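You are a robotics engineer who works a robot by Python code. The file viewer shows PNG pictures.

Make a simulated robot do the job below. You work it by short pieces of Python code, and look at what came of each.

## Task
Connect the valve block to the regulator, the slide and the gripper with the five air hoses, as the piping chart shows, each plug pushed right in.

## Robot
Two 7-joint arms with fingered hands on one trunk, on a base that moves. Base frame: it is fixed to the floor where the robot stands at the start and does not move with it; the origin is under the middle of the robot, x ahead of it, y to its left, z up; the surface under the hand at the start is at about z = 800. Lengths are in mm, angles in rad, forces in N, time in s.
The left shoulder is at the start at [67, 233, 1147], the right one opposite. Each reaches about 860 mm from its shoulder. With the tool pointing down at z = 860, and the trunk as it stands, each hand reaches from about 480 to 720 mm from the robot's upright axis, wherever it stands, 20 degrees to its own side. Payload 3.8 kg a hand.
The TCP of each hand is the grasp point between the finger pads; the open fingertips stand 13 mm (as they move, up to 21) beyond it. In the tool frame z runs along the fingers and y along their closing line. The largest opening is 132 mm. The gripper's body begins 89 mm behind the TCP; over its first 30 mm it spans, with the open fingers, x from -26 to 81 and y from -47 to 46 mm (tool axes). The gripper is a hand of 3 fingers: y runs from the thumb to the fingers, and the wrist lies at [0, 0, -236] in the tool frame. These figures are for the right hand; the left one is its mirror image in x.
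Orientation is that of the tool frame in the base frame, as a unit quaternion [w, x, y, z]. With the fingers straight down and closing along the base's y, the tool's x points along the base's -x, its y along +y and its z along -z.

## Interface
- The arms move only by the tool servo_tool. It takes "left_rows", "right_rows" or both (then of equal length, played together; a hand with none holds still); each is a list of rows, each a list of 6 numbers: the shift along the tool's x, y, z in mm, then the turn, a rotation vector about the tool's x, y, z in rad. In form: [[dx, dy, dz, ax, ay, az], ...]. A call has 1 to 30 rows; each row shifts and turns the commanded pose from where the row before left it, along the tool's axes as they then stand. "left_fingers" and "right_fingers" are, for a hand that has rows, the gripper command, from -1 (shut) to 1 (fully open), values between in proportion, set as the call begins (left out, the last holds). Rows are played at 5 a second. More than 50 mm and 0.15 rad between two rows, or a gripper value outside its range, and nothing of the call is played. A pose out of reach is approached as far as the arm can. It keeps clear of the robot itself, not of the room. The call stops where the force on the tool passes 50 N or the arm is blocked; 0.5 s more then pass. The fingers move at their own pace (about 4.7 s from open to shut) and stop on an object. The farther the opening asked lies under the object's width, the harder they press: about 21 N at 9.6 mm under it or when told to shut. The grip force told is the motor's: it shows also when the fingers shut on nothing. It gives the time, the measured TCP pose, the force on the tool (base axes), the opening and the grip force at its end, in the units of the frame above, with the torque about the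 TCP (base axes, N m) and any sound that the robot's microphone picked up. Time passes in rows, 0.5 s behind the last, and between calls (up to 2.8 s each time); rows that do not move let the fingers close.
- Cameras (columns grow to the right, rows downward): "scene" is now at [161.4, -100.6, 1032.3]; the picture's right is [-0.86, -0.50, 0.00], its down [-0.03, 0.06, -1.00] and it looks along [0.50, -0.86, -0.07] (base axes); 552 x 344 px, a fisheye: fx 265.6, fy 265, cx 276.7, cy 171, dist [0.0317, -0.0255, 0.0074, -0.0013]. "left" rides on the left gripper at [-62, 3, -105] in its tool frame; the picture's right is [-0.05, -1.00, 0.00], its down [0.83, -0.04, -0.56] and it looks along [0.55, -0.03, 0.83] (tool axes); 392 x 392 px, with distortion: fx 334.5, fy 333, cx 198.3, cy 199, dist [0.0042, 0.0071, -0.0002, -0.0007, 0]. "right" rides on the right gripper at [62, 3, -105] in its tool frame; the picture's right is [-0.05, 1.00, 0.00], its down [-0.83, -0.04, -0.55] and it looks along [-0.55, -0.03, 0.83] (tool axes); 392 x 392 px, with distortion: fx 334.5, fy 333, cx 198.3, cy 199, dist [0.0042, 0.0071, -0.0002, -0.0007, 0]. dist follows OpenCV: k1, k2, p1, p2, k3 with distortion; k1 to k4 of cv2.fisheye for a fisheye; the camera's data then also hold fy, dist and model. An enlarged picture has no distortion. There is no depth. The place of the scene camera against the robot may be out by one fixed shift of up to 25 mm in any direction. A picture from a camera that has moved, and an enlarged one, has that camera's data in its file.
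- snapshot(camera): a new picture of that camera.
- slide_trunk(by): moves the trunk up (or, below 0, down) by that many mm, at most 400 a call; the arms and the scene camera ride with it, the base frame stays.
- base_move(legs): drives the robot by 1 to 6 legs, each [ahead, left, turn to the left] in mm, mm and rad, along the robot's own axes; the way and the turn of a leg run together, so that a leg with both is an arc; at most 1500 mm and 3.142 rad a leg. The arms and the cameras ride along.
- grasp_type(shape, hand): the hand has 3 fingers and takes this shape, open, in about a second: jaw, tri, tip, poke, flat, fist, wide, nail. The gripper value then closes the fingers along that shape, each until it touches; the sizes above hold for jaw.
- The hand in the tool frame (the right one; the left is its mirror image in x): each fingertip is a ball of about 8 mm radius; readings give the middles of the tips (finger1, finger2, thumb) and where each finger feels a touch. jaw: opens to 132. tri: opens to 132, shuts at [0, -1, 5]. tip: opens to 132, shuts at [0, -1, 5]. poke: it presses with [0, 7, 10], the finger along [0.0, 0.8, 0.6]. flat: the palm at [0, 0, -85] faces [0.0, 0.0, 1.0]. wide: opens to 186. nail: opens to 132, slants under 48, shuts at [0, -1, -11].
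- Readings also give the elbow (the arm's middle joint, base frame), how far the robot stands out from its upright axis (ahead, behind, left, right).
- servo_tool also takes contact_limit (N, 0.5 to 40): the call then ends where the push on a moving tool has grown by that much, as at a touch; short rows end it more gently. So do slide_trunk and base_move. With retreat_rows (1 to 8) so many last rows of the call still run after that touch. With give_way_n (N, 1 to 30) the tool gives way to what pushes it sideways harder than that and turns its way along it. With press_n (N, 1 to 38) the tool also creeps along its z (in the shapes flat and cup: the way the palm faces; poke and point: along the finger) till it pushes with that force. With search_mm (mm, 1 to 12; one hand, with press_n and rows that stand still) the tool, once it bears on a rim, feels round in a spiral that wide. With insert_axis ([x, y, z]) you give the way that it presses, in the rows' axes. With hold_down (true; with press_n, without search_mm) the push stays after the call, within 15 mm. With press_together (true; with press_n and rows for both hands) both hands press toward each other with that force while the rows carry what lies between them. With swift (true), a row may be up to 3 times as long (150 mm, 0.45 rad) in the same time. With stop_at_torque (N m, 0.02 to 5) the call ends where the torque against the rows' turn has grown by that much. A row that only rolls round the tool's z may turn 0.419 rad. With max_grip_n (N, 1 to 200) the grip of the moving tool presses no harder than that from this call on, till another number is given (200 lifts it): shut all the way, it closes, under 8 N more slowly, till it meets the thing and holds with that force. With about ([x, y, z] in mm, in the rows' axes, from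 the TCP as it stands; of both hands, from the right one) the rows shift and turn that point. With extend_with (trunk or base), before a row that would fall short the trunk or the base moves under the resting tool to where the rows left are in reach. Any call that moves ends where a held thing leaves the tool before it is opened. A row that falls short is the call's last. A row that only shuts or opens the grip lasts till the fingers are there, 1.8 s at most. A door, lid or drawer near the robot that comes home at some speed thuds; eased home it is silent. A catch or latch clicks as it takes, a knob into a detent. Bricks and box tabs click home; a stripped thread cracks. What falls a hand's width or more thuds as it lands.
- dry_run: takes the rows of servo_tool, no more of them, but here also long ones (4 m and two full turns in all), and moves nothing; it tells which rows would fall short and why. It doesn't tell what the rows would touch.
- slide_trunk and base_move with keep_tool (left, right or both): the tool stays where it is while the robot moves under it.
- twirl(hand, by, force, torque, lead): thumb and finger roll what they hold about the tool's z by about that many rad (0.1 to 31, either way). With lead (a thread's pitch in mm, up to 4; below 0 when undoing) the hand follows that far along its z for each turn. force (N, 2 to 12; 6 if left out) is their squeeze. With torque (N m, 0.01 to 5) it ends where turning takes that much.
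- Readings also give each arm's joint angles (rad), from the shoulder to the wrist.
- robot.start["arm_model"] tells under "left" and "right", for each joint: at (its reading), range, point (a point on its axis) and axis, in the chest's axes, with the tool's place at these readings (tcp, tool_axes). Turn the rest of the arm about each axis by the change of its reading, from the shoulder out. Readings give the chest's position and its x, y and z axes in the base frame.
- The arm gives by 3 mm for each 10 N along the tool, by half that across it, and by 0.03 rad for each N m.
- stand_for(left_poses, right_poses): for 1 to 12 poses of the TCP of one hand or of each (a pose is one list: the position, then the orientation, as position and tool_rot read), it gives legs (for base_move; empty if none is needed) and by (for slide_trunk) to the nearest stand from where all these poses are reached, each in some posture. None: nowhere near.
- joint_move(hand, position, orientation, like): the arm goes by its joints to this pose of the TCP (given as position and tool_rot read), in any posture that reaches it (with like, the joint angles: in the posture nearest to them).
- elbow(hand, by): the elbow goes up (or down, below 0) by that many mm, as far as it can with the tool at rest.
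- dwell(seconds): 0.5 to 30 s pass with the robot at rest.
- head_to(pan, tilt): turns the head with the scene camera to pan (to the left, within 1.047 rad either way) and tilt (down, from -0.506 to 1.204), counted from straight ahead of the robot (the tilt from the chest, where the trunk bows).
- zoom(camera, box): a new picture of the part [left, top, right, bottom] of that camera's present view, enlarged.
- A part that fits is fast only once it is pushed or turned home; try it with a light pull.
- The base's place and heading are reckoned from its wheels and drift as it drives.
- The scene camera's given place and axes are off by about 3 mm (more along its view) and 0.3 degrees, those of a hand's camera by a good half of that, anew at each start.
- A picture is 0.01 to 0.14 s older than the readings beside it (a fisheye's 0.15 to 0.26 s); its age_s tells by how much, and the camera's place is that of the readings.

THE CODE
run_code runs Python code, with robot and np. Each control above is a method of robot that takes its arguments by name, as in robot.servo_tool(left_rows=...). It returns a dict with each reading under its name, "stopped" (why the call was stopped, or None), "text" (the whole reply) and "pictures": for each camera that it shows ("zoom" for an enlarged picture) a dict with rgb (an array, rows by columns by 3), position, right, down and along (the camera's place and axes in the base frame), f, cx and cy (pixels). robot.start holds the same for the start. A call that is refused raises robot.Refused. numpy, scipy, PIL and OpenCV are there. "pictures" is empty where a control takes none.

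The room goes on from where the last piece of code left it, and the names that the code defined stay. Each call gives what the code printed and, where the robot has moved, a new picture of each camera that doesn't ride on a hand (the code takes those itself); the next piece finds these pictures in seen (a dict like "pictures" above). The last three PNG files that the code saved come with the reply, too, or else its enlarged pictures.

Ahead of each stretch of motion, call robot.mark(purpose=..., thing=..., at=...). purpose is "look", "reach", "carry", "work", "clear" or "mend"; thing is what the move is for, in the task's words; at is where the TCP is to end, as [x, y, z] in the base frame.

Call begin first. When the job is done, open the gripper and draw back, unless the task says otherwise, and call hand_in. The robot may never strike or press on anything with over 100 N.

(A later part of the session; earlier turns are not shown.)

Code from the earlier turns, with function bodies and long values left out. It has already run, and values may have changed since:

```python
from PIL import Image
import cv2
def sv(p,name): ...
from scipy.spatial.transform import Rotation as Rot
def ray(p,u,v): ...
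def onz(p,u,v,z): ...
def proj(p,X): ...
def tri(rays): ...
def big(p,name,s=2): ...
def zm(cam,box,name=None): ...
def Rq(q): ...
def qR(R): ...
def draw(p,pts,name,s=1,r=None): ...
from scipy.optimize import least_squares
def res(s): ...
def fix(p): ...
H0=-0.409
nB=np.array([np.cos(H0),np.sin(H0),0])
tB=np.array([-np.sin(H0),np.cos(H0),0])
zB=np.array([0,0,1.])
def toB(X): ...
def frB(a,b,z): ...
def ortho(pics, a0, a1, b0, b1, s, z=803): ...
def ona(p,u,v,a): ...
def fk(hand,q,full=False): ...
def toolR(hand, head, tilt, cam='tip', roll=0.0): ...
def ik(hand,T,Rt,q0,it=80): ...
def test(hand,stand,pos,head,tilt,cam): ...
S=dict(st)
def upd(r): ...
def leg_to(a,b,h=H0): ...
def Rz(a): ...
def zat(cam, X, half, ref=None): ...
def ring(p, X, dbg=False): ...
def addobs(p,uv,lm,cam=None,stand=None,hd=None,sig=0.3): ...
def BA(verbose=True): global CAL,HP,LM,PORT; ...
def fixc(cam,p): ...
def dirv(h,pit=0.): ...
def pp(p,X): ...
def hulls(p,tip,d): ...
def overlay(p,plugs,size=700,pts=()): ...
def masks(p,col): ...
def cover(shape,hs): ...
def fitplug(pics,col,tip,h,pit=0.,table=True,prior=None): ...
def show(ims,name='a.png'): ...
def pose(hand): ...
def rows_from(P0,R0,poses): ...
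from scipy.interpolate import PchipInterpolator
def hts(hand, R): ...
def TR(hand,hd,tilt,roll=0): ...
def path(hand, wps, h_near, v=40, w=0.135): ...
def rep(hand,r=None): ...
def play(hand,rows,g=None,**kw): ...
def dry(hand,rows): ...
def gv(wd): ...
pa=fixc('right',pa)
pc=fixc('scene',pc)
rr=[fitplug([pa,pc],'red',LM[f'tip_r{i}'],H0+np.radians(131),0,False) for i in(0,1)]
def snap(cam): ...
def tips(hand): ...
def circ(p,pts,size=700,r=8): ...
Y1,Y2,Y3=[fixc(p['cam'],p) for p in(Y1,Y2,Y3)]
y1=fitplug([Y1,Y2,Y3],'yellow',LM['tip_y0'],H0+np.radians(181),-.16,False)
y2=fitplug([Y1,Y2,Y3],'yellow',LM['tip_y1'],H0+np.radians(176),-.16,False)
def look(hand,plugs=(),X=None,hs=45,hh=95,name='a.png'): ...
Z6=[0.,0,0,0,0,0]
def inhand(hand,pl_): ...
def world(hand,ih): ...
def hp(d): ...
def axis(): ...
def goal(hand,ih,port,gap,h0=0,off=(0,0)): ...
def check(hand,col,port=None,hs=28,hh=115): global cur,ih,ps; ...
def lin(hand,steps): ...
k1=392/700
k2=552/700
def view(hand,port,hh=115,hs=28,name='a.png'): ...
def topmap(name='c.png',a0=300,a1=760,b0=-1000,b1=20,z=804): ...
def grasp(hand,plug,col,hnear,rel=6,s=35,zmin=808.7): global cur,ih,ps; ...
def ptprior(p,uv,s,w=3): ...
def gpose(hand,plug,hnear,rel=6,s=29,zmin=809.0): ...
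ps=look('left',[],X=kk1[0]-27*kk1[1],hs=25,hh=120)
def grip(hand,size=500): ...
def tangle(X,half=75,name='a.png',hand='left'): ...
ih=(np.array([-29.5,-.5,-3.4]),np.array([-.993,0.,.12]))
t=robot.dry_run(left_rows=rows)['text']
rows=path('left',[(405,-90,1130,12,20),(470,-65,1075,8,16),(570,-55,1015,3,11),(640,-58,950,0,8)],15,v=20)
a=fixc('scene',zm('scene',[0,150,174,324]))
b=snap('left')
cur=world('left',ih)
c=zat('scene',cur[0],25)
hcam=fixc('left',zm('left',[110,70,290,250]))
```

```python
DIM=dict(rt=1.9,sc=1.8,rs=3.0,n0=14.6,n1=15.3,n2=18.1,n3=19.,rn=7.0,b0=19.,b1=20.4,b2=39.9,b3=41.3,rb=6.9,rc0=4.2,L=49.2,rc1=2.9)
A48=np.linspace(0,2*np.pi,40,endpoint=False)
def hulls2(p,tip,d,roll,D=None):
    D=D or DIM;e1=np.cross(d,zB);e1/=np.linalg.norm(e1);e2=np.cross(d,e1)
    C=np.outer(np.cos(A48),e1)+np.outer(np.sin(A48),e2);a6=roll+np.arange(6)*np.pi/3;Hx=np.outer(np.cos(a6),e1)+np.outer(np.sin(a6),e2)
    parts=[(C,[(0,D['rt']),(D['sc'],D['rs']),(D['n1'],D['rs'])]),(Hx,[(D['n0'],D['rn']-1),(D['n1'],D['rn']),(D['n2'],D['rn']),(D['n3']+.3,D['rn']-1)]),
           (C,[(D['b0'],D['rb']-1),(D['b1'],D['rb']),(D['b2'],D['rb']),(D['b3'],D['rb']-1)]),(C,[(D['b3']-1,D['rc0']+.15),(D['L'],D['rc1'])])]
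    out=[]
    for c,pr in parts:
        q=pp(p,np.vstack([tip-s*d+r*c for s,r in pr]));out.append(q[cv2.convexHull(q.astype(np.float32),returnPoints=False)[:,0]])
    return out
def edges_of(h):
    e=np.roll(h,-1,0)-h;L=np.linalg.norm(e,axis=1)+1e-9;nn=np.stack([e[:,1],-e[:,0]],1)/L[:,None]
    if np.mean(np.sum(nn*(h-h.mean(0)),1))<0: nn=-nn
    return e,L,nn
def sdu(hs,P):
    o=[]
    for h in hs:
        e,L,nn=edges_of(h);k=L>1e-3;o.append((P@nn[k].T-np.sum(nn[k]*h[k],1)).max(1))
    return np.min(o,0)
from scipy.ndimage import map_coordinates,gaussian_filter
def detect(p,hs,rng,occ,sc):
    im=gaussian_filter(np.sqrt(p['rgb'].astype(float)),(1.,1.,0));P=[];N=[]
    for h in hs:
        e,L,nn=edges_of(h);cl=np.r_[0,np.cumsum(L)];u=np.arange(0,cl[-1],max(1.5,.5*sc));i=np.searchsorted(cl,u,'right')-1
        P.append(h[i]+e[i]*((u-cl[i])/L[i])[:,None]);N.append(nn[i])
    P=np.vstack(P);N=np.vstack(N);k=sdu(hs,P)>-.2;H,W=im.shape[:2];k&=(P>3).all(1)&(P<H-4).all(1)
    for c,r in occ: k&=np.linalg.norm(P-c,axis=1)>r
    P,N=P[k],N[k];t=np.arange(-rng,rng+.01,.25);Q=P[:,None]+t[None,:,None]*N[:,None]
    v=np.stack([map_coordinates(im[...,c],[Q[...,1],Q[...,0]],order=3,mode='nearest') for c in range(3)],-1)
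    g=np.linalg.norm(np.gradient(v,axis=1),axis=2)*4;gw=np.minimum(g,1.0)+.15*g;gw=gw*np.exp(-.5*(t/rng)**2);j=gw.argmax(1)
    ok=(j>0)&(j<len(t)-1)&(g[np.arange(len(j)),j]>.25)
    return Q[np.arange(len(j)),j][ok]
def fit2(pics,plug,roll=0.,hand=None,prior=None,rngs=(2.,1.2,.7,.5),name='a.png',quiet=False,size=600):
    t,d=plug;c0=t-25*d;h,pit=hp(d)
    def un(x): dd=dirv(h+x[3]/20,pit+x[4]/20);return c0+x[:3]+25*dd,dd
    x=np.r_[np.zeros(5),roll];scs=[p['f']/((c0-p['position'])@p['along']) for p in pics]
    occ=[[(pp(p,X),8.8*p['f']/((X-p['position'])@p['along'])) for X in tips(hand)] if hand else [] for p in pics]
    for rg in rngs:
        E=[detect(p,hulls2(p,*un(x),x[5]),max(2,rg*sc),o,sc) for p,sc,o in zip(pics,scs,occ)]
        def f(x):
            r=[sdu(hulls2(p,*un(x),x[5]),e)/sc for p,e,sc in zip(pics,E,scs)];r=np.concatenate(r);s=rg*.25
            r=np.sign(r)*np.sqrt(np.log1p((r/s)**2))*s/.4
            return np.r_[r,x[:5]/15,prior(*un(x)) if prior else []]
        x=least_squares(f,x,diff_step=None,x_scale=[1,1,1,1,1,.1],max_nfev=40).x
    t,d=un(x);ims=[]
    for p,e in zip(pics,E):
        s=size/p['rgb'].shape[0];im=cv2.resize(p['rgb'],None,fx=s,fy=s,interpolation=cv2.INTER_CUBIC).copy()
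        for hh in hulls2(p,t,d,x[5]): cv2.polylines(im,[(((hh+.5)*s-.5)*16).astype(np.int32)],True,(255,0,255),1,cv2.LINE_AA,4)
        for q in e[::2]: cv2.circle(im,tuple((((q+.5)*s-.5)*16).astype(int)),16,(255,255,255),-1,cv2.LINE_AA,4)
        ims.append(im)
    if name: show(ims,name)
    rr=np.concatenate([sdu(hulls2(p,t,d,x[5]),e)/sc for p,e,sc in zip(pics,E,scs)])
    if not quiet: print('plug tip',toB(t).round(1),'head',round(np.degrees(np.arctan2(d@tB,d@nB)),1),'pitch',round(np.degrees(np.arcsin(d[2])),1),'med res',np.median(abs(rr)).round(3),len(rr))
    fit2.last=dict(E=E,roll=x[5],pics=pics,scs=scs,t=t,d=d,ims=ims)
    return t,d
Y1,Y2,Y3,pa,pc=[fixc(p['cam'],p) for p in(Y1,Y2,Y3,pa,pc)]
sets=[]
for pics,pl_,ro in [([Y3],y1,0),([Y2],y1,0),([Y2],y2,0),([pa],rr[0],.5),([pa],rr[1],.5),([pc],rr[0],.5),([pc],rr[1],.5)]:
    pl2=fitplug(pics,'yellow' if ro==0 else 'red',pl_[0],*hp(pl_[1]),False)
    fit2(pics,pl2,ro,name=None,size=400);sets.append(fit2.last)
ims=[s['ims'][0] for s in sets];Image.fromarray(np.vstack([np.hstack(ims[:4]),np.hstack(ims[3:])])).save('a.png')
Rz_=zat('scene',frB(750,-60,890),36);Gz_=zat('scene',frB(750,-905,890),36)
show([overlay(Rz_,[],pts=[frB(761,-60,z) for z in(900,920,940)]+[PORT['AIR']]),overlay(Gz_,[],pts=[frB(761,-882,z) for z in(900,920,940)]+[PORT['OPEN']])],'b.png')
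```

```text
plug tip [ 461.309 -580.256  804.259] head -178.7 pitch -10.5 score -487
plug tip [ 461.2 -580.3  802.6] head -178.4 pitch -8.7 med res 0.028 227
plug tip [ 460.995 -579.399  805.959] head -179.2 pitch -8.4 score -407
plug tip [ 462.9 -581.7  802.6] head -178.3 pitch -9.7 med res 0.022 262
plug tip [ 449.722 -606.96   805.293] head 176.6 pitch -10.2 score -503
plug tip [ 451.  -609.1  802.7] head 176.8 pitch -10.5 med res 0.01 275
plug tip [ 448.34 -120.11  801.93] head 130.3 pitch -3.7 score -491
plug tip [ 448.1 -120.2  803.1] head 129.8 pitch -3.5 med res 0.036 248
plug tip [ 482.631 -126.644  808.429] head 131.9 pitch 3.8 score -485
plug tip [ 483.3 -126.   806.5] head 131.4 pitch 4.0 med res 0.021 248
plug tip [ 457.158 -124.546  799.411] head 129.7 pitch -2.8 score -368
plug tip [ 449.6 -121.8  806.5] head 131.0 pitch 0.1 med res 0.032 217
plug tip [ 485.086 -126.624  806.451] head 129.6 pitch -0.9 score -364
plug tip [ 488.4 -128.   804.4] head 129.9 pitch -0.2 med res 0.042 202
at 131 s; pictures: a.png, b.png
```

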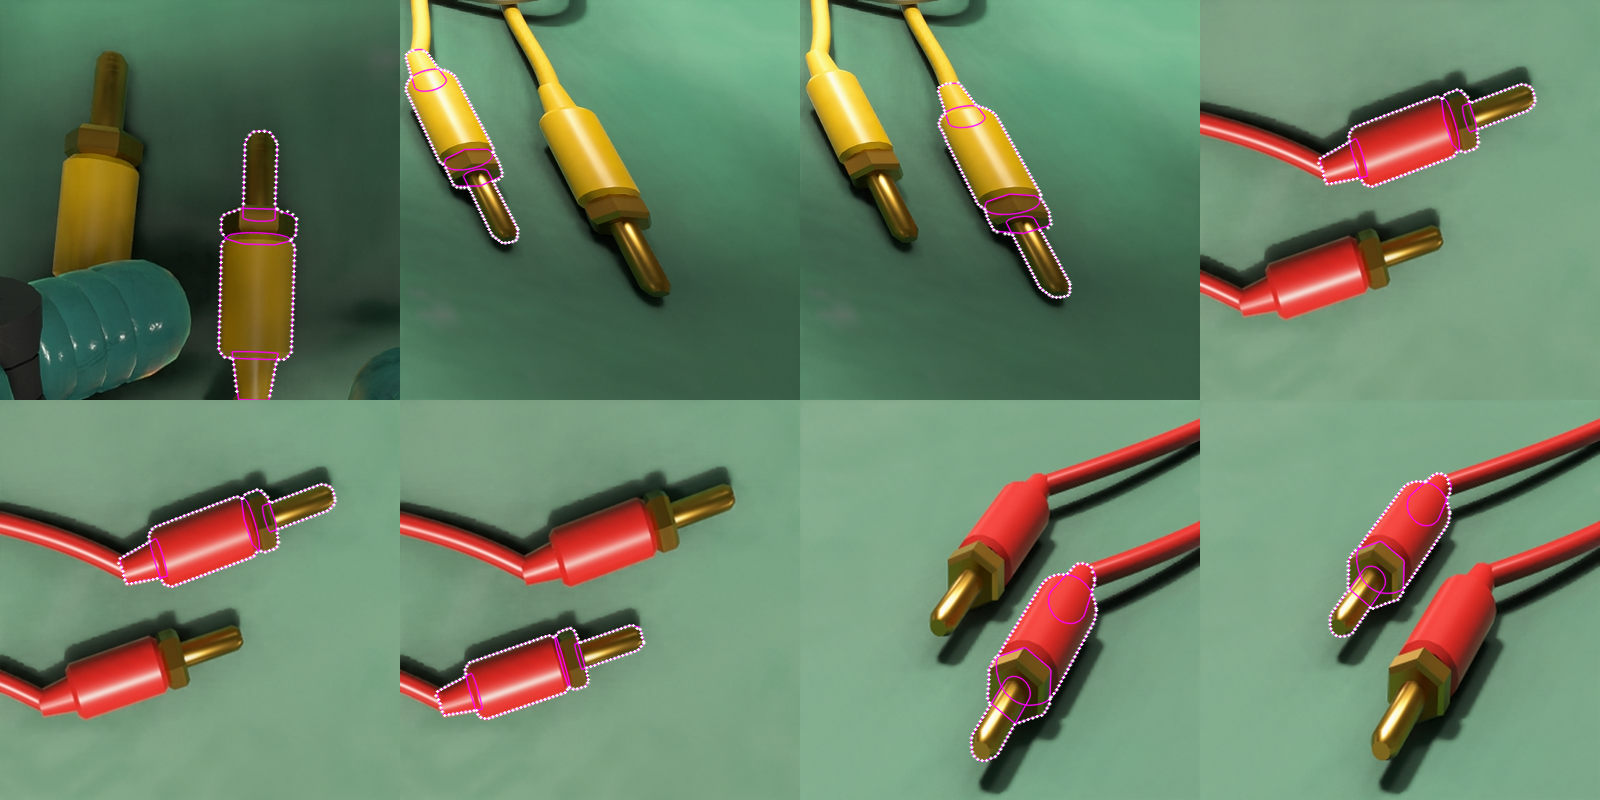

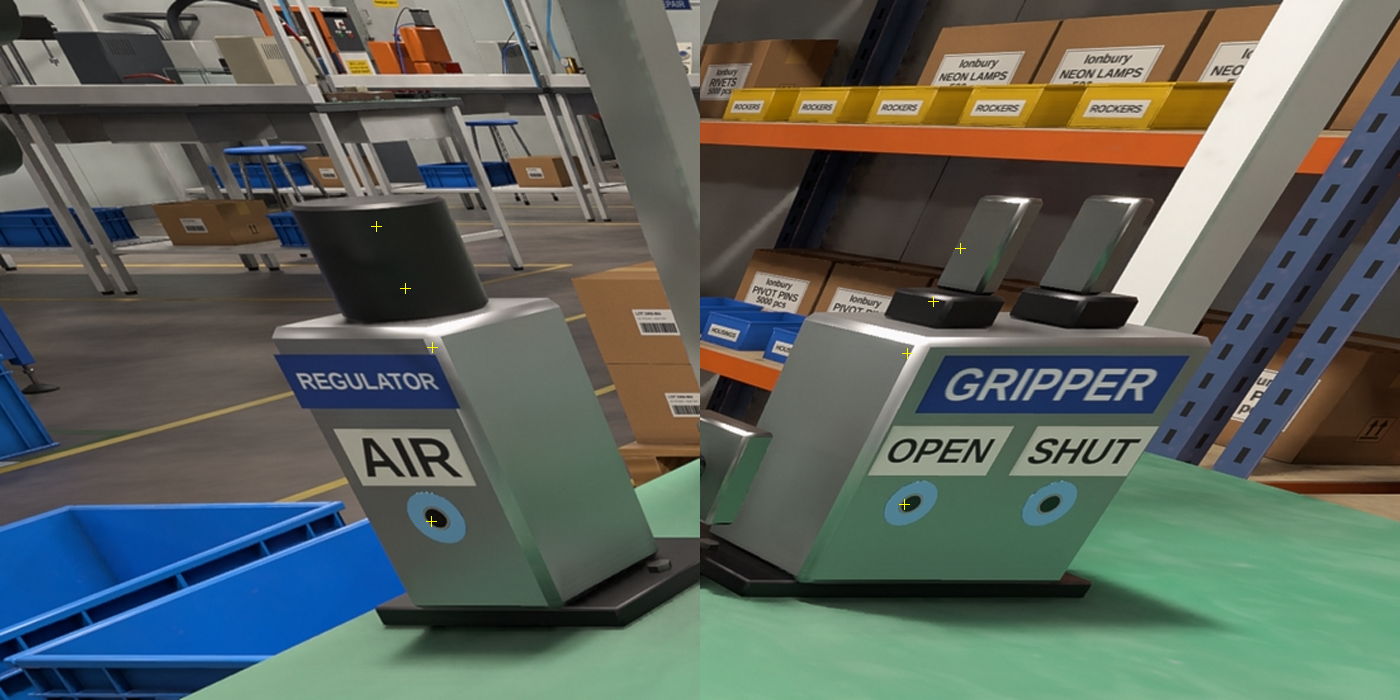

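```python
for k in DIM: DIM[k]*=0.992
SIDE=dict(left='tip',right='tip')
def TR(hand,hd,tilt,roll=0): return toolR(hand,H0+np.radians(hd),np.radians(tilt),SIDE[hand],np.radians(roll))
def hts(hand,R):
    c=R[:,0] if hand=='right' else -R[:,0]
    if SIDE[hand]!='tip': c=-c
    y=np.cross(R[:,2],c);f=np.cross(zB,y);f/=np.linalg.norm(f)
    return np.degrees(np.arctan2(f@tB,f@nB)),np.degrees(np.arctan2(R[:,2]@f,c@f)),np.degrees(-np.arcsin(y[2]))
print(hts('left',TR('left',30,10,-20)))
def path(hand,wps,h_near,v=40,w=0.135):
    P0,R0=pose(hand);h,t,ro=hts(hand,R0);h+=360*round((h_near-h)/360)
    K=np.vstack([np.r_[toB(P0),h,t,ro]]+[np.r_[x,[0]*(6-len(x))] for x in wps])
    def ln(K):
        D=np.diff(K,axis=0);return np.maximum(np.linalg.norm(D[:,:3],axis=1)/v,np.radians(np.linalg.norm(D[:,3:6],axis=1))/w)+1e-6
    u=np.r_[0,np.cumsum(ln(K))];sp=PchipInterpolator(u,K);uu=np.linspace(0,u[-1],600);L=np.r_[0,np.cumsum(ln(sp(uu)))]
    n=max(1,int(np.ceil(L[-1]+1)));stp=np.ones(n)
    if n>2: stp[0]=stp[-1]=0.5
    Ls=np.cumsum(stp)/stp.sum()*L[-1];Q=sp(np.interp(Ls,L,uu))
    return rows_from(P0,R0,[(frB(*q[:3]),TR(hand,*q[3:])) for q in Q])
def goal(hand,ih,port,gap,h0=0,off=(0,0),roll=0):
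    n=axis();x=least_squares(lambda x:TR(hand,x[0],x[1],roll)@ih[1]-n,[h0,5.]).x
    P=PORT[port]-gap*n+off[0]*tB+off[1]*zB-TR(hand,*x,roll)@ih[0];return np.r_[toB(P),x,roll]
def gripprior(hand,z0,sig=1.5):
    P,R=pose(hand)
    def f(t,d):
        t=R.T@(t-P);d=R.T@d;return [((t-d*t[0]/d[0])[2]-z0)/sig]
    return f
cur=fit2([hcam],world('left',(np.array([-27.5,0.5,-3.]),np.array([-.99,0.03,.14]))),-.15,'left',gripprior('left',-7.5),name='b.png');ih=inhand('left',cur)
G=goal('left',ih,'AIR',24,roll=-22);print(G)
rows=path('left',[(660,-58,890,0,9,-14),G],0,v=22);t=robot.dry_run(left_rows=rows)['text'];print(t)
def pre(hand,port,hs=23):
    global ps,cur
    cur=world(hand,ih);X=(cur[0]+PORT[port])/2;ps=[zat(hand,cur[0]-8*cur[1],125),zat('scene',X,hs)];show([overlay(p,[cur],pts=[PORT[port]]) for p in ps])
if t.startswith('every'):
    r=play('left',rows);pre('left','AIR')
```

```text
(np.float64(29.999999999999996), np.float64(10.000000000000002), np.float64(-19.999999999999993))
plug tip [664.9 -58.9 958.3] head 1.8 pitch 5.2 med res 0.046 138
in hand: tip [-26.9   0.7  -4.4] dir [-0.998  0.032  0.048]
[679.854 -63.012 841.546  -2.062   3.529 -22.   ]
every row is in reach
left fingertips at the last pose, as now bent (base frame): [[616.0, -319.0, 848.0], [594.0, -309.0, 846.0], [595.0, -334.0, 857.0]]
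left t 132.8 pos [680.5 -62.2 841.1] h,t [ -2.2   3.3 -21.8] F [0.3 0.  0.3] w 6.4 gf 10.7 q [1.641, 1.424, -1.662, 1.255, -0.86, 1.119, -1.653] tips [[-12.1, 11.6, -10.8], [12.3, 10.8, -10.8], [0.5, -13.2, -12.6]]
    left_touch: [[-11.0, 4.4, -7.5], [11.3, 4.9, -9.5], [0.6, -6.7, -9.8]]
    left joints allow a turn about the tool's z of: [1.396, -4.887]
at 133 s; pictures: scene, b.png, a.png
```

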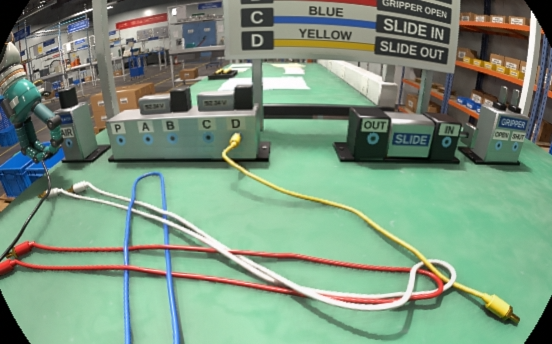

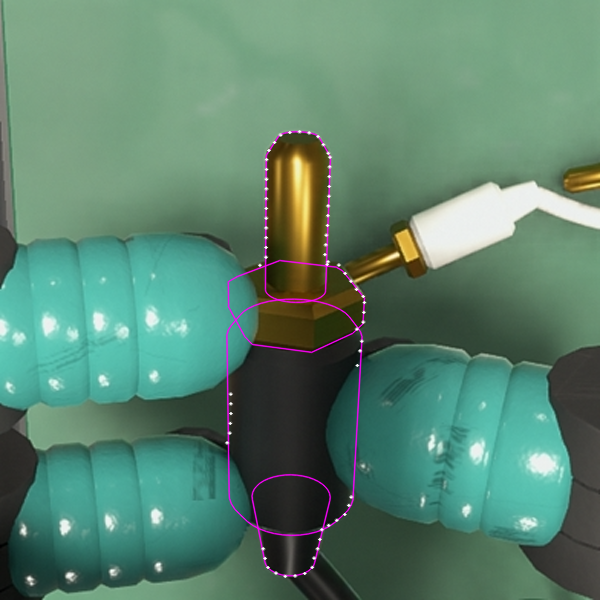

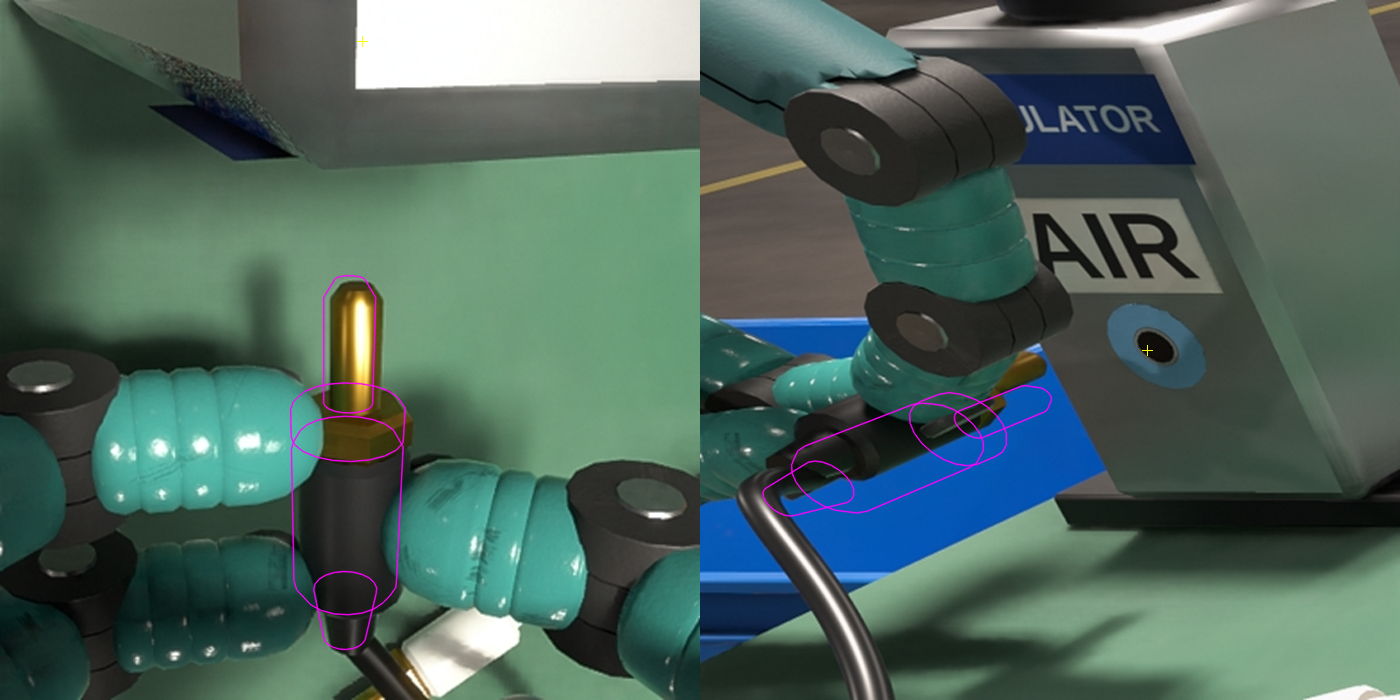

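```python
def recentre(p,X,uv):
    # turn the camera slightly so that the known point X falls on pixel uv
    q=dict(p);o,d=ray(p,*uv);v=(X-o)/np.linalg.norm(X-o);Rr=Rot.from_rotvec(np.cross(d,v)).as_matrix()
    for k in('right','down','along'): q[k]=Rr@p[k]
    return q
uv=ring(ps[1],PORT['AIR']);print(uv/k2);sc_=recentre(ps[1],PORT['AIR'],uv)
tt=tri([ray(ps[0],356*k1,288*k1),ray(sc_,341*k2,363*k2)]);re_=tri([ray(ps[0],350*k1,638*k1),ray(sc_,78*k2,472*k2)])
print(toB(tt[0]-PORT['AIR']),tt[1],toB(re_[0]-PORT['AIR']),re_[1],np.linalg.norm(tt[0]-re_[0]))
d=tt[0]-re_[0];d/=np.linalg.norm(d);inhand('left',(tt[0],d))
w=zat('scene',pose('left')[0]+[0,0,50],50)
P,R=pose('left');camp=P+R@[-62,3,-105]
show([circ(sc_,tips('left')),overlay(w,[],pts=[camp,P+R@[0,0,-85]]+list(tips('left')))])
print(S['chest position'],S['chest axes'],ps[1]['raw'])
```

```text
[455.761 346.124]
[-22.297   1.731   4.795] [0.53, 0.53] [-70.779   1.941   3.441] [0.75, 0.75] 48.50158945555866
in hand: tip [-28.3  -0.3  -9.6] dir [-1.     0.021  0.02 ]
[-37.2, -495.9, 1131.5] [[0.8682, -0.3653, -0.3357], [0.3878, 0.9217, -0.0001], [0.3095, -0.1302, 0.942]] {'position': array([ 142.2, -572.9,  983.1]), 'right': array([-0.387, -0.922,  0.   ]), 'down': array([-0.441,  0.185, -0.878]), 'along': array([ 0.81 , -0.34 , -0.478])}
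at 134 s; pictures: a.png
```

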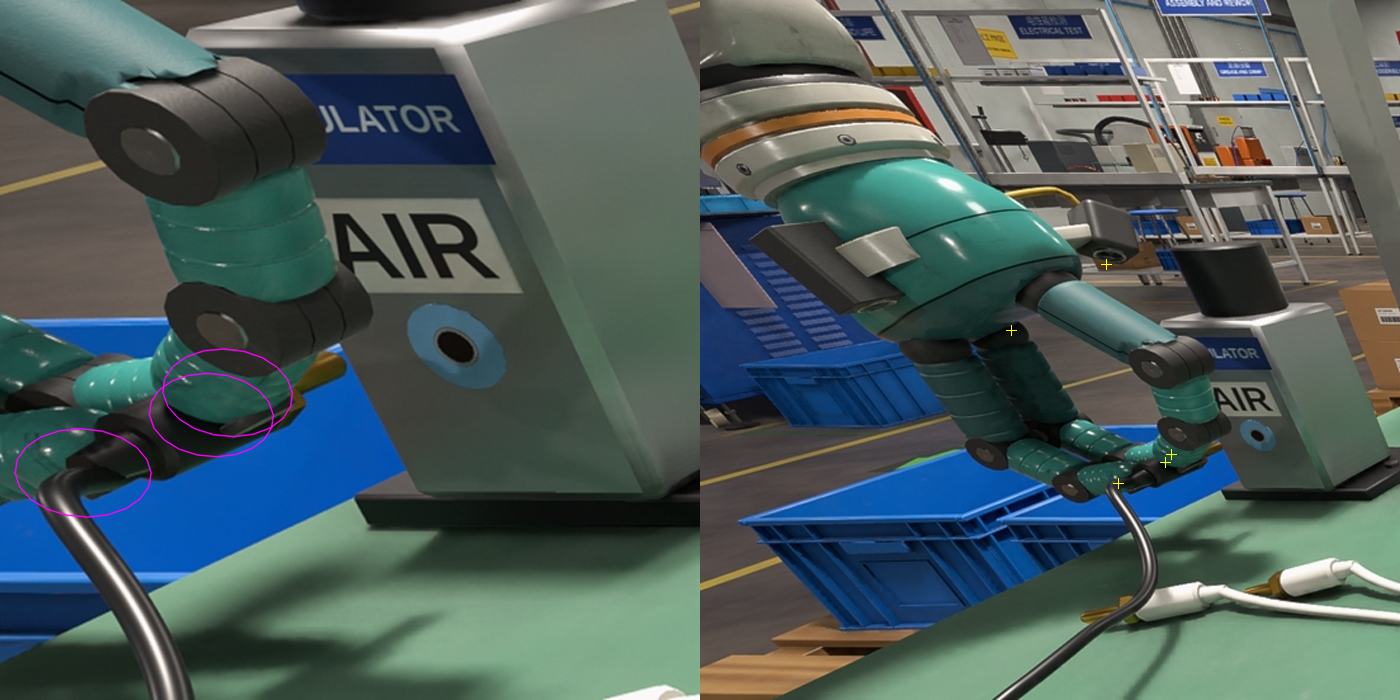

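```python
e=[toB(onz(ps[0],u*k1,v*k1,907)) for u,v in[(322,168),(690,149.5)]];print(e, toB(PORT['AIR']))
def relative(hp_,sp_,tip_h,tip_s,port_s,wall=None,port_h=None):
    oh,dh=ray(hp_,*tip_h);os_,ds=ray(sp_,*tip_s);nn=np.cross(dh,ds);nn/=np.linalg.norm(nn);sh=nn*(nn@(oh-os_))
    T=tri([(oh,dh),(os_+sh,ds)])[0];o,dp=ray(sp_,*port_s);o=o+sh
    if port_h is not None: Pp,rs=tri([ray(hp_,*port_h),(o,dp)]);print('port residual',rs)
    else: Pp=o+dp*(wall-o@nB)/(dp@nB)
    v=T-Pp;n=axis();t=np.cross(zB,n);rel=np.array([v@n,v@t,v[2]]);print('tip-port',rel.round(2),'port',toB(Pp).round(1),'shift',np.linalg.norm(sh).round(1));return rel
wall=np.interp(-60,[e[1][1],e[0][1]],[e[1][0],e[0][0]])
rel=relative(ps[0],ps[1],(356*k1,288*k1),(341*k2,363*k2),uv,wall)
print(toB(ona(ps[1],205*k2,47*k2,wall)),toB(ona(ps[1],437*k2,47*k2,wall)),toB(ona(ps[1],*uv,wall)))
```

```text
[array([730.579, -34.894, 907.   ]), array([730.434, -51.758, 907.   ])] [730.565 -61.126 846.88 ]
tip-port [-22.46   0.82   5.  ] port [730.4 -59.8 847. ] shift 2.6
[730.434 -43.529 909.395] [730.434 -89.055 909.384] [730.434 -63.568 847.782]
at 134 s; pictures: none, as the robot has not moved
```

```python
n=axis()
robot.mark(purpose='work',thing='black hose plug into regulator AIR',at=list(pose('left')[0]+30*n-5*zB))
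r=play('left',lin('left',[4*n-2*zB,6*n-2*zB-.3*tB,6*n-1*zB,3.5*n]),contact_limit=4)
def sview(hand,port,name='a.png'):
    global ps
    ps=[fixc(hand,zm(hand,[70,20,320,270])),zat('scene',PORT[port]-15*axis(),23)];show([overlay(p,[]) for p in ps],name)
sview('left','AIR')
```

```text
left t 135.1 pos [697.9 -63.3 835.3] h,t [ -2.1   3.4 -21.6] F [-0.5 -1.2  0.8] w 6.4 gf 10.6 q [1.63, 1.354, -1.648, 1.141, -0.85, 1.148, -1.682] tips [[-12.1, 11.6, -10.8], [12.3, 10.8, -10.8], [0.5, -13.2, -12.6]]
    left_touch: [[-11.0, 5.3, -6.5], [10.8, 4.7, -8.6], [-0.2, -6.7, -9.6]]
    left joints allow a turn about the tool's z of: [1.396, -4.887]
at 135 s; pictures: scene, a.png
```

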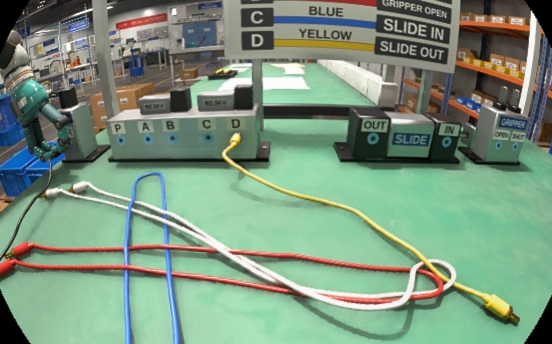

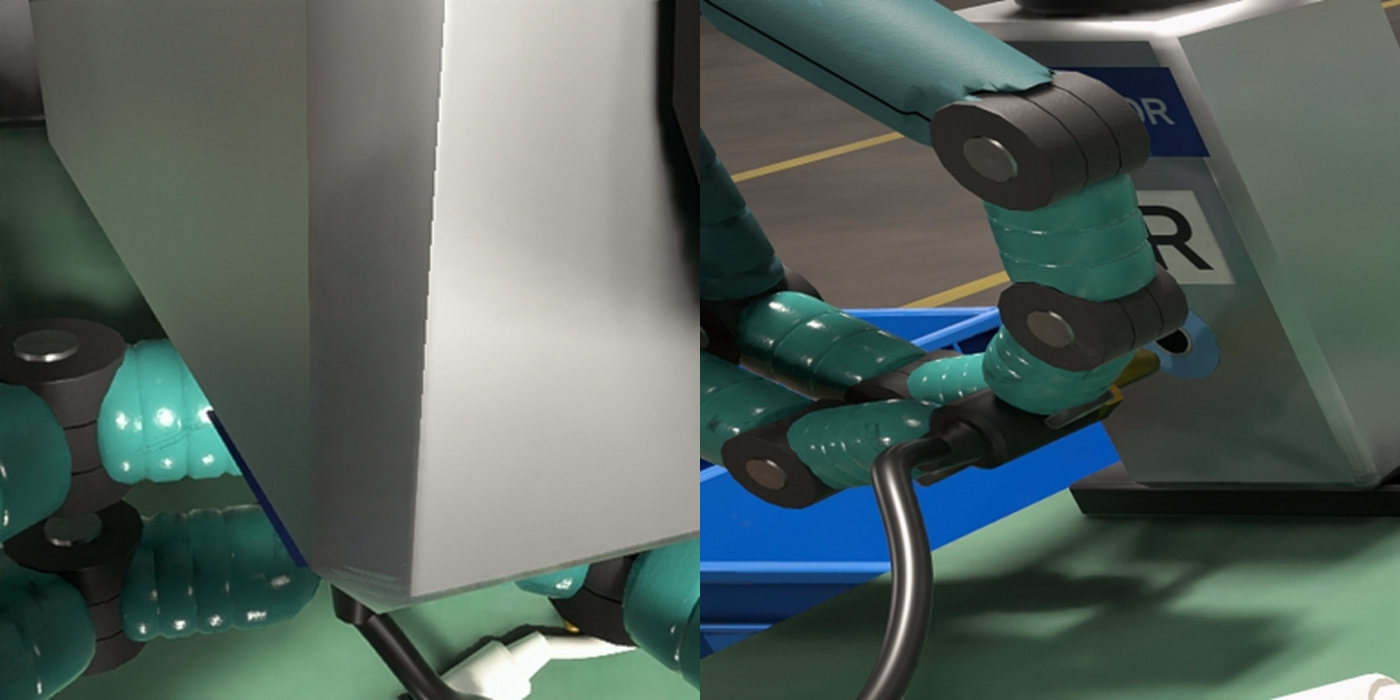

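```python
r=play('left',lin('left',[.5*n+2.2*zB]+[1.5*n]*9),contact_limit=5)
sview('left','AIR')
```

```text
STOPPED stopped in row 10 (left hand): the force on the tool changed by as much as was asked; the commanded pose now lies on the row's line, as far along as the tool got
left t 140.6 pos [710.1 -61.6 836.4] h,t [ -2.    3.4 -21.7] F [1.7 0.4 0.1] w 6.5 gf 10.8 q [1.632, 1.318, -1.637, 1.077, -0.846, 1.176, -1.698] tips [[-12.1, 11.6, -10.8], [12.3, 10.8, -10.8], [0.5, -13.2, -12.6]]
    left_touch: [[-11.2, 5.2, -7.1], [10.9, 4.8, -8.9], [0.0, -7.2, -9.5]]
    left joints allow a turn about the tool's z of: [1.396, -5.061]
    stopped in row 10 (left hand): the force on the tool changed by as much as was asked; the commanded pose now lies on the row's line, as far along as the tool got
at 141 s; pictures: scene, a.png
```

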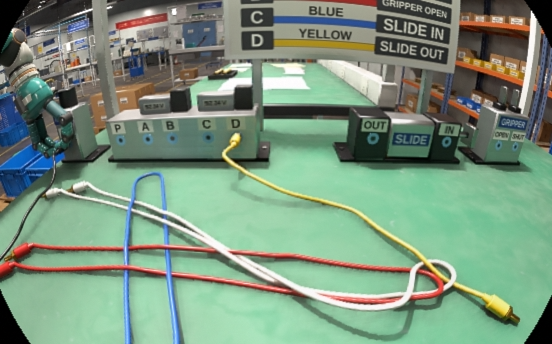

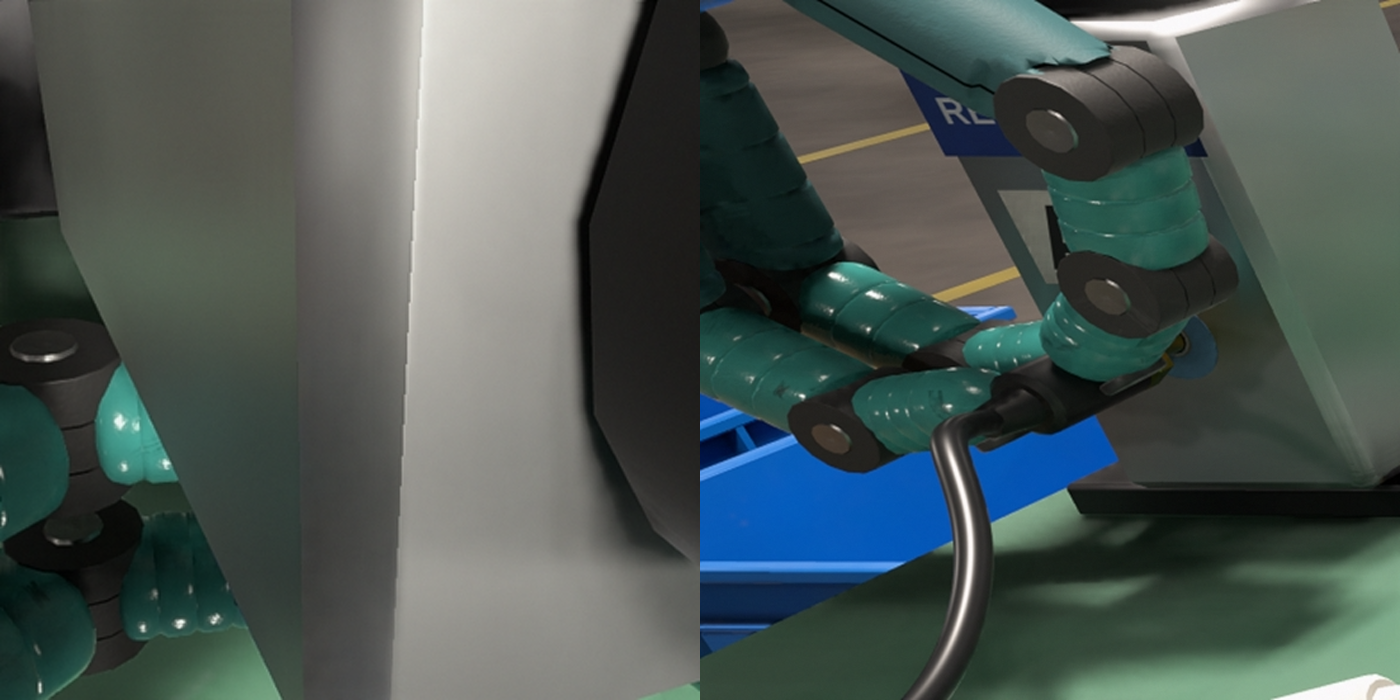

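```python
r=play('left',lin('left',[.8*n,0*n,0*n,-3*n,-3*n,-2.3*n]),gv(14))
r=play('left',[Z6]*3,-1,max_grip_n=16)
sview('left','AIR')
```

```text
left t 142.8 pos [702.3 -61.  836.7] h,t [ -2.    3.4 -21.7] F [-0.4  0.   0.3] w 13.1 gf 0.0 q [1.63, 1.346, -1.639, 1.129, -0.855, 1.157, -1.682] tips [[-11.7, 15.6, -10.9], [11.9, 15.3, -10.3], [-0.3, -17.5, -10.7]]
    left joints allow a turn about the tool's z of: [1.396, -5.061]
left t 144.5 pos [702.  -61.2 837.4] h,t [ -2.1   3.5 -21.7] F [-0.2  0.9 -0.7] w 4.5 gf 11.9 q [1.628, 1.347, -1.637, 1.127, -0.853, 1.159, -1.682] tips [[-11.7, 11.9, -11.2], [11.9, 7.0, -11.3], [-0.1, -11.9, -12.4]]
    left_mean force: [-0.29, 0.58, -0.16]
    left_touch: [[-11.0, 6.1, -6.9], [4.9, 5.0, -8.8], [2.5, -5.9, -5.5]]
    right_mean force: [0.12, -0.16, 0.07]
    left joints allow a turn about the tool's z of: [1.396, -5.061]
at 145 s; pictures: scene, a.png
```

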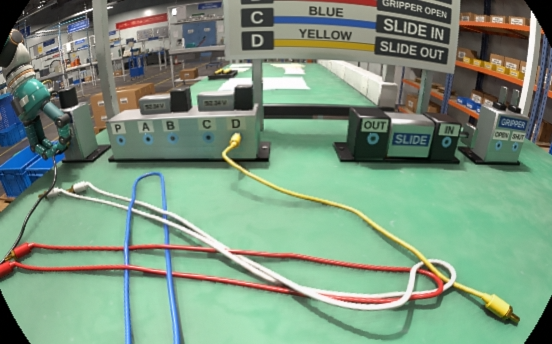

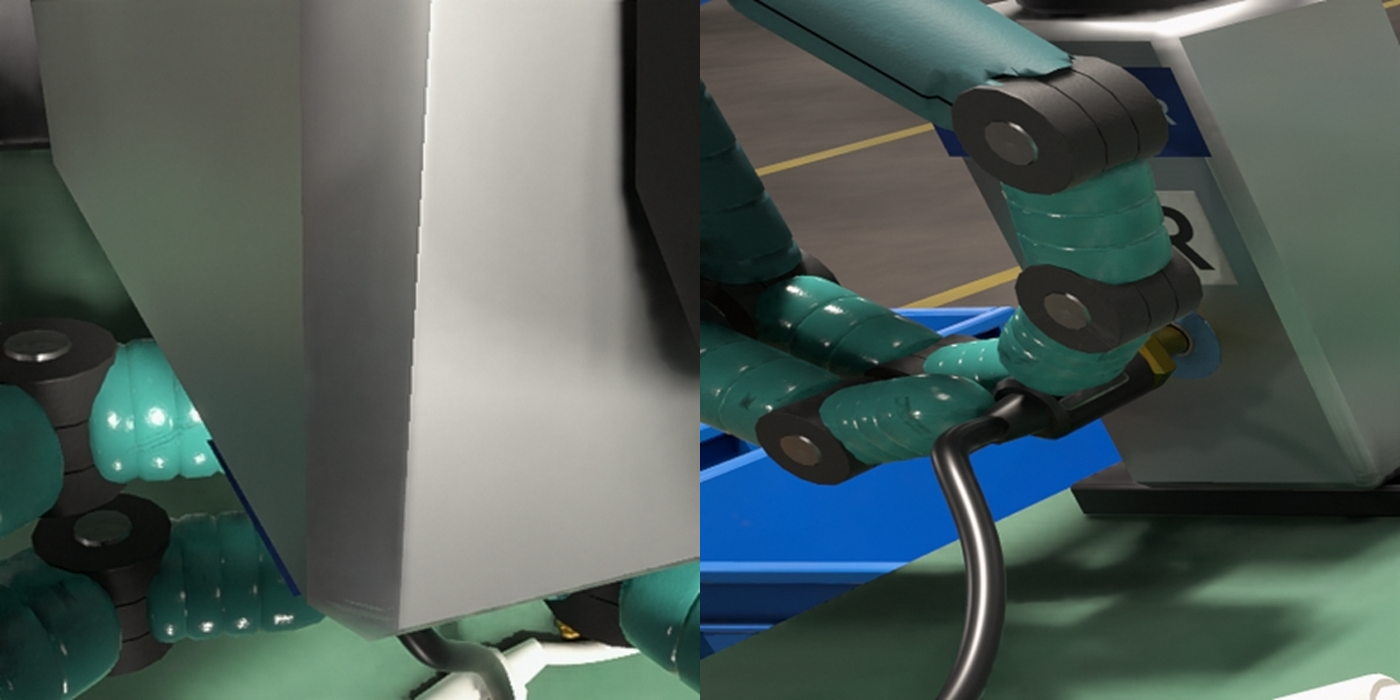

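```python
r=play('left',lin('left',[1.5*n]*9),contact_limit=22)
sview('left','AIR')
```

```text
STOPPED stopped in row 9 (left hand): the force on the tool changed by as much as was asked; the commanded pose now lies on the row's line, as far along as the tool got
left t 148.6 pos [705.3 -61.1 837.6] h,t [ -1.8   3.  -21.6] F [-4.5  1.5  2.6] w 3.2 gf 16.4 q [1.625, 1.328, -1.63, 1.094, -0.855, 1.178, -1.688] tips [[-11.4, 11.6, -10.6], [12.5, 6.1, -11.1], [-0.1, -11.9, -12.4]]
    left_touch: [[-11.5, 6.1, -7.2], [5.7, 4.6, -9.4], [-0.9, -5.4, -6.5]]
    left joints allow a turn about the tool's z of: [1.396, -5.061]
    stopped in row 9 (left hand): the force on the tool changed by as much as was asked; the commanded pose now lies on the row's line, as far along as the tool got
at 149 s; pictures: scene, a.png
```

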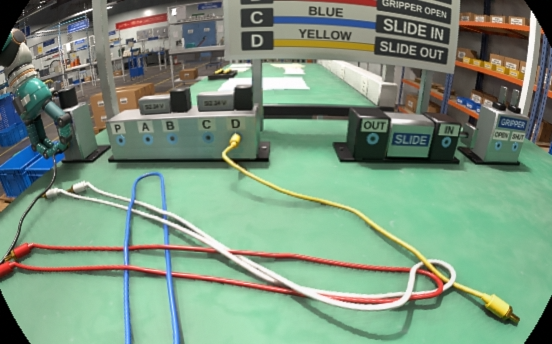

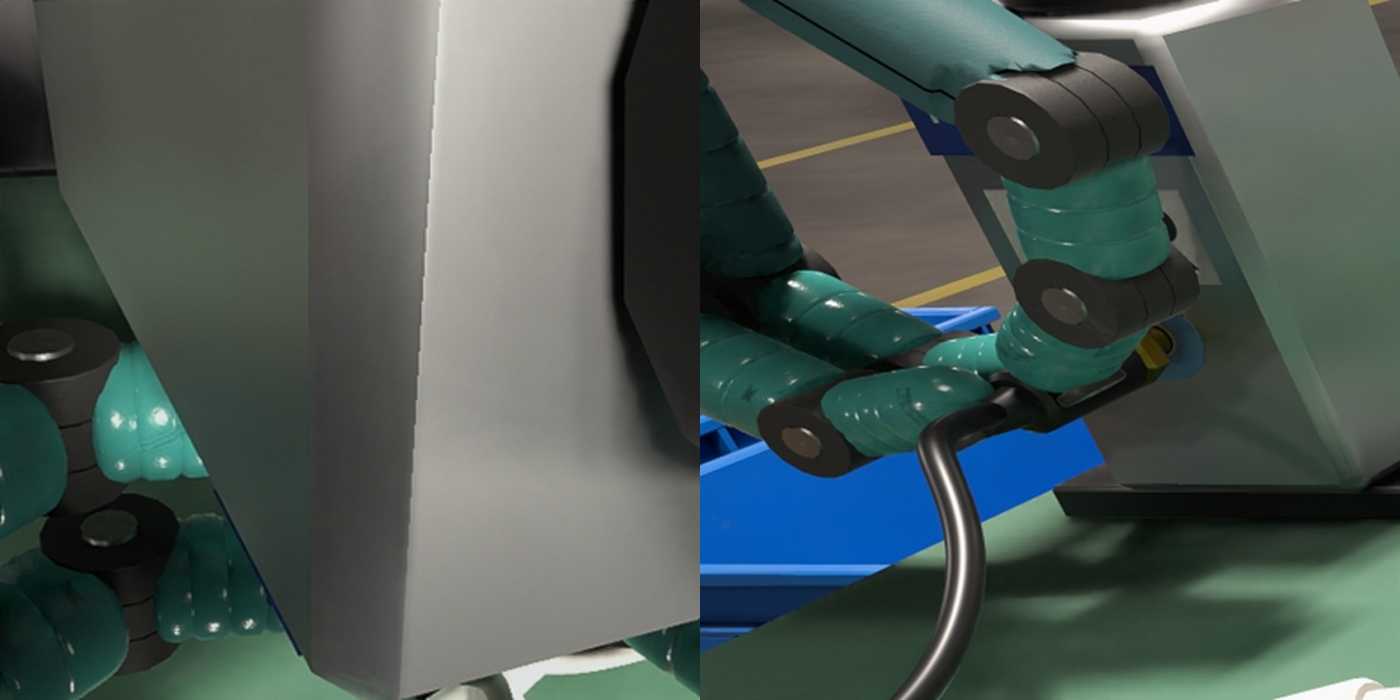

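```python
up=-pose('left')[1][:,2]
r=play('left',lin('left',[2.5*up,1*n]+[1.5*n]*7),contact_limit=28)
sview('left','AIR')
```

```text
left t 150.7 pos [710.2 -60.4 838.7] h,t [ -1.9   2.8 -21.6] F [-19.6  -0.4   1.1] w 2.7 gf 15.9 q [1.627, 1.3, -1.623, 1.047, -0.853, 1.201, -1.698] tips [[-12.4, 10.8, -10.2], [12.5, 6.1, -11.1], [-0.1, -11.9, -12.4]]
    left_touch: [[-13.0, 6.8, -5.6], [5.7, 5.0, -10.0], [-1.7, -6.9, -6.0]]
    left joints allow a turn about the tool's z of: [1.396, -5.061]
    heard: snap
at 151 s; pictures: scene, a.png
```

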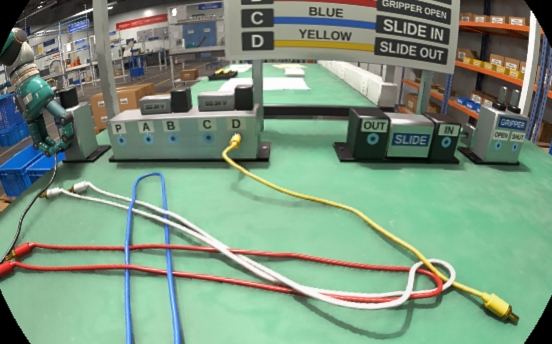

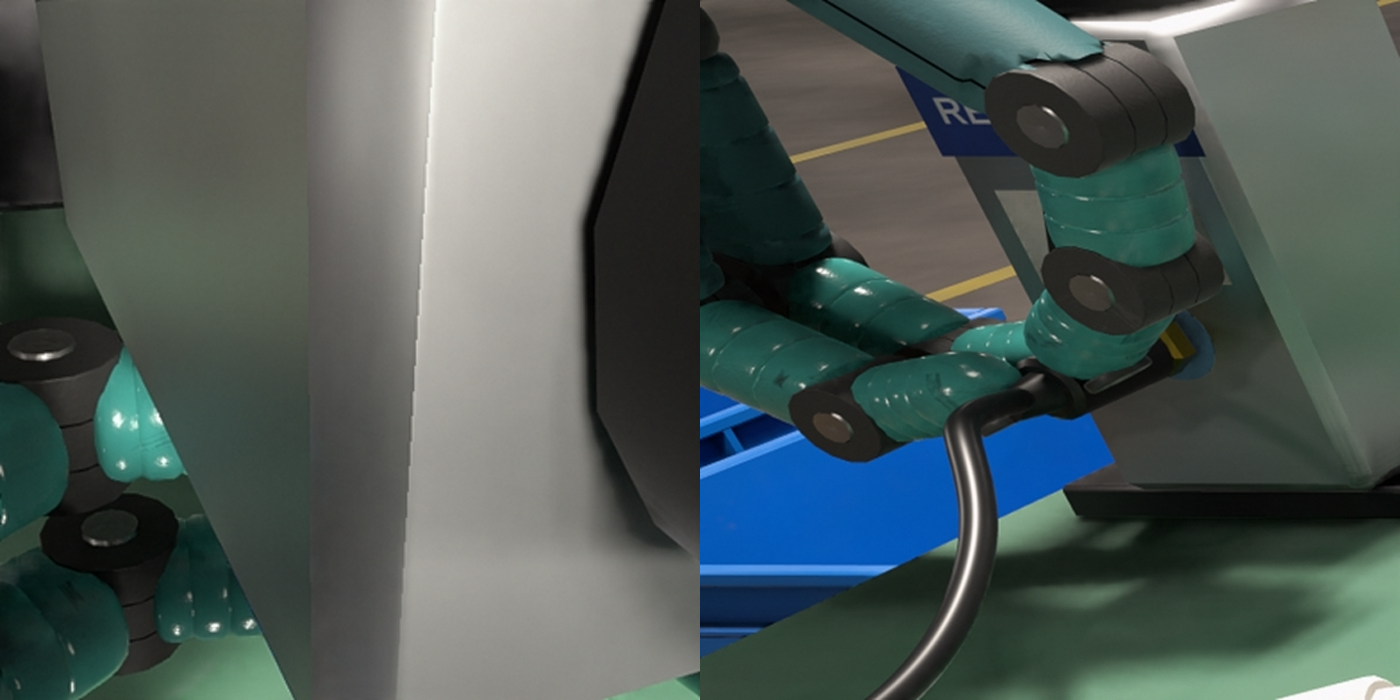

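```python
def pull(hand):
    F=-toB(S[hand+'_wrist_force'])[0];a0=toB(pose(hand)[0])[0];dd=max(F,0)*.47+2.5
    r=play(hand,lin(hand,[-dd/4*axis()]*4));print('pull',toB(S[hand+'_wrist_force'])[0].round(1),'N; moved',(toB(pose(hand)[0])[0]-a0).round(1))
    return toB(S[hand+'_wrist_force'])[0]
F=pull('left')
if F>2:
    robot.mark(purpose='clear',thing='black hose plug',at=list(frB(640,-90,930)))
    r=play('left',lin('left',[F*.4*n,0*n,0*n]),gv(24))
    P=toB(pose('left')[0])
    r=play('left',path('left',[(P[0]-8,P[1]+12,P[2]+32,-2,3,-22),(640,-90,930,15,3,-5)],0,v=25))
    Y2=zat('scene',frB(445,-660,807),30);show([overlay(zat('scene',PORT['AIR']-15*n,23),[],500),overlay(snap('left'),[],500),overlay(Y2,[],500)])
```

```text
left t 151.7 pos [709.7 -61.3 839.6] h,t [ -1.8   3.6 -21.6] F [ 4.1  1.1 -1.7] w 2.8 gf 16.2 q [1.625, 1.33, -1.62, 1.098, -0.862, 1.173, -1.682] tips [[-11.9, 12.1, -10.9], [12.5, 6.1, -11.1], [-0.1, -11.9, -12.4]]
    left_touch: [[-13.4, 7.0, -4.4], [4.9, 5.2, -9.9], [-2.8, -6.4, -6.0]]
    left joints allow a turn about the tool's z of: [1.396, -5.061]
pull 4.1 N; moved -0.5
left t 152.7 pos [709.  -61.4 840.1] h,t [ -2.2   3.5 -21.7] F [ 0.2  0.3 -0.3] w 22.8 gf 0.1 q [1.625, 1.326, -1.618, 1.091, -0.86, 1.178, -1.686] tips [[-11.2, 20.3, -11.3], [11.8, 19.7, -11.1], [0.0, -21.2, -12.0]]
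    left_mean force: [0.36, 0.16, -0.59]
    right_mean force: [0.31, 0.04, -0.12]
    left joints allow a turn about the tool's z of: [1.396, -5.061]
left t 154.6 pos [640.3 -91.2 929.5] h,t [15.3  2.7 -5.3] F [ 0.6  0.3 -0.2] w 24.0 gf 0.1 q [1.972, 1.583, -1.733, 1.731, -1.281, 1.236, -0.817] tips [[-11.2, 20.3, -11.3], [11.8, 19.7, -11.1], [0.0, -21.2, -12.0]]
    left joints allow a turn about the tool's z of: [2.094, -3.84]
at 155 s; pictures: scene, a.png
```

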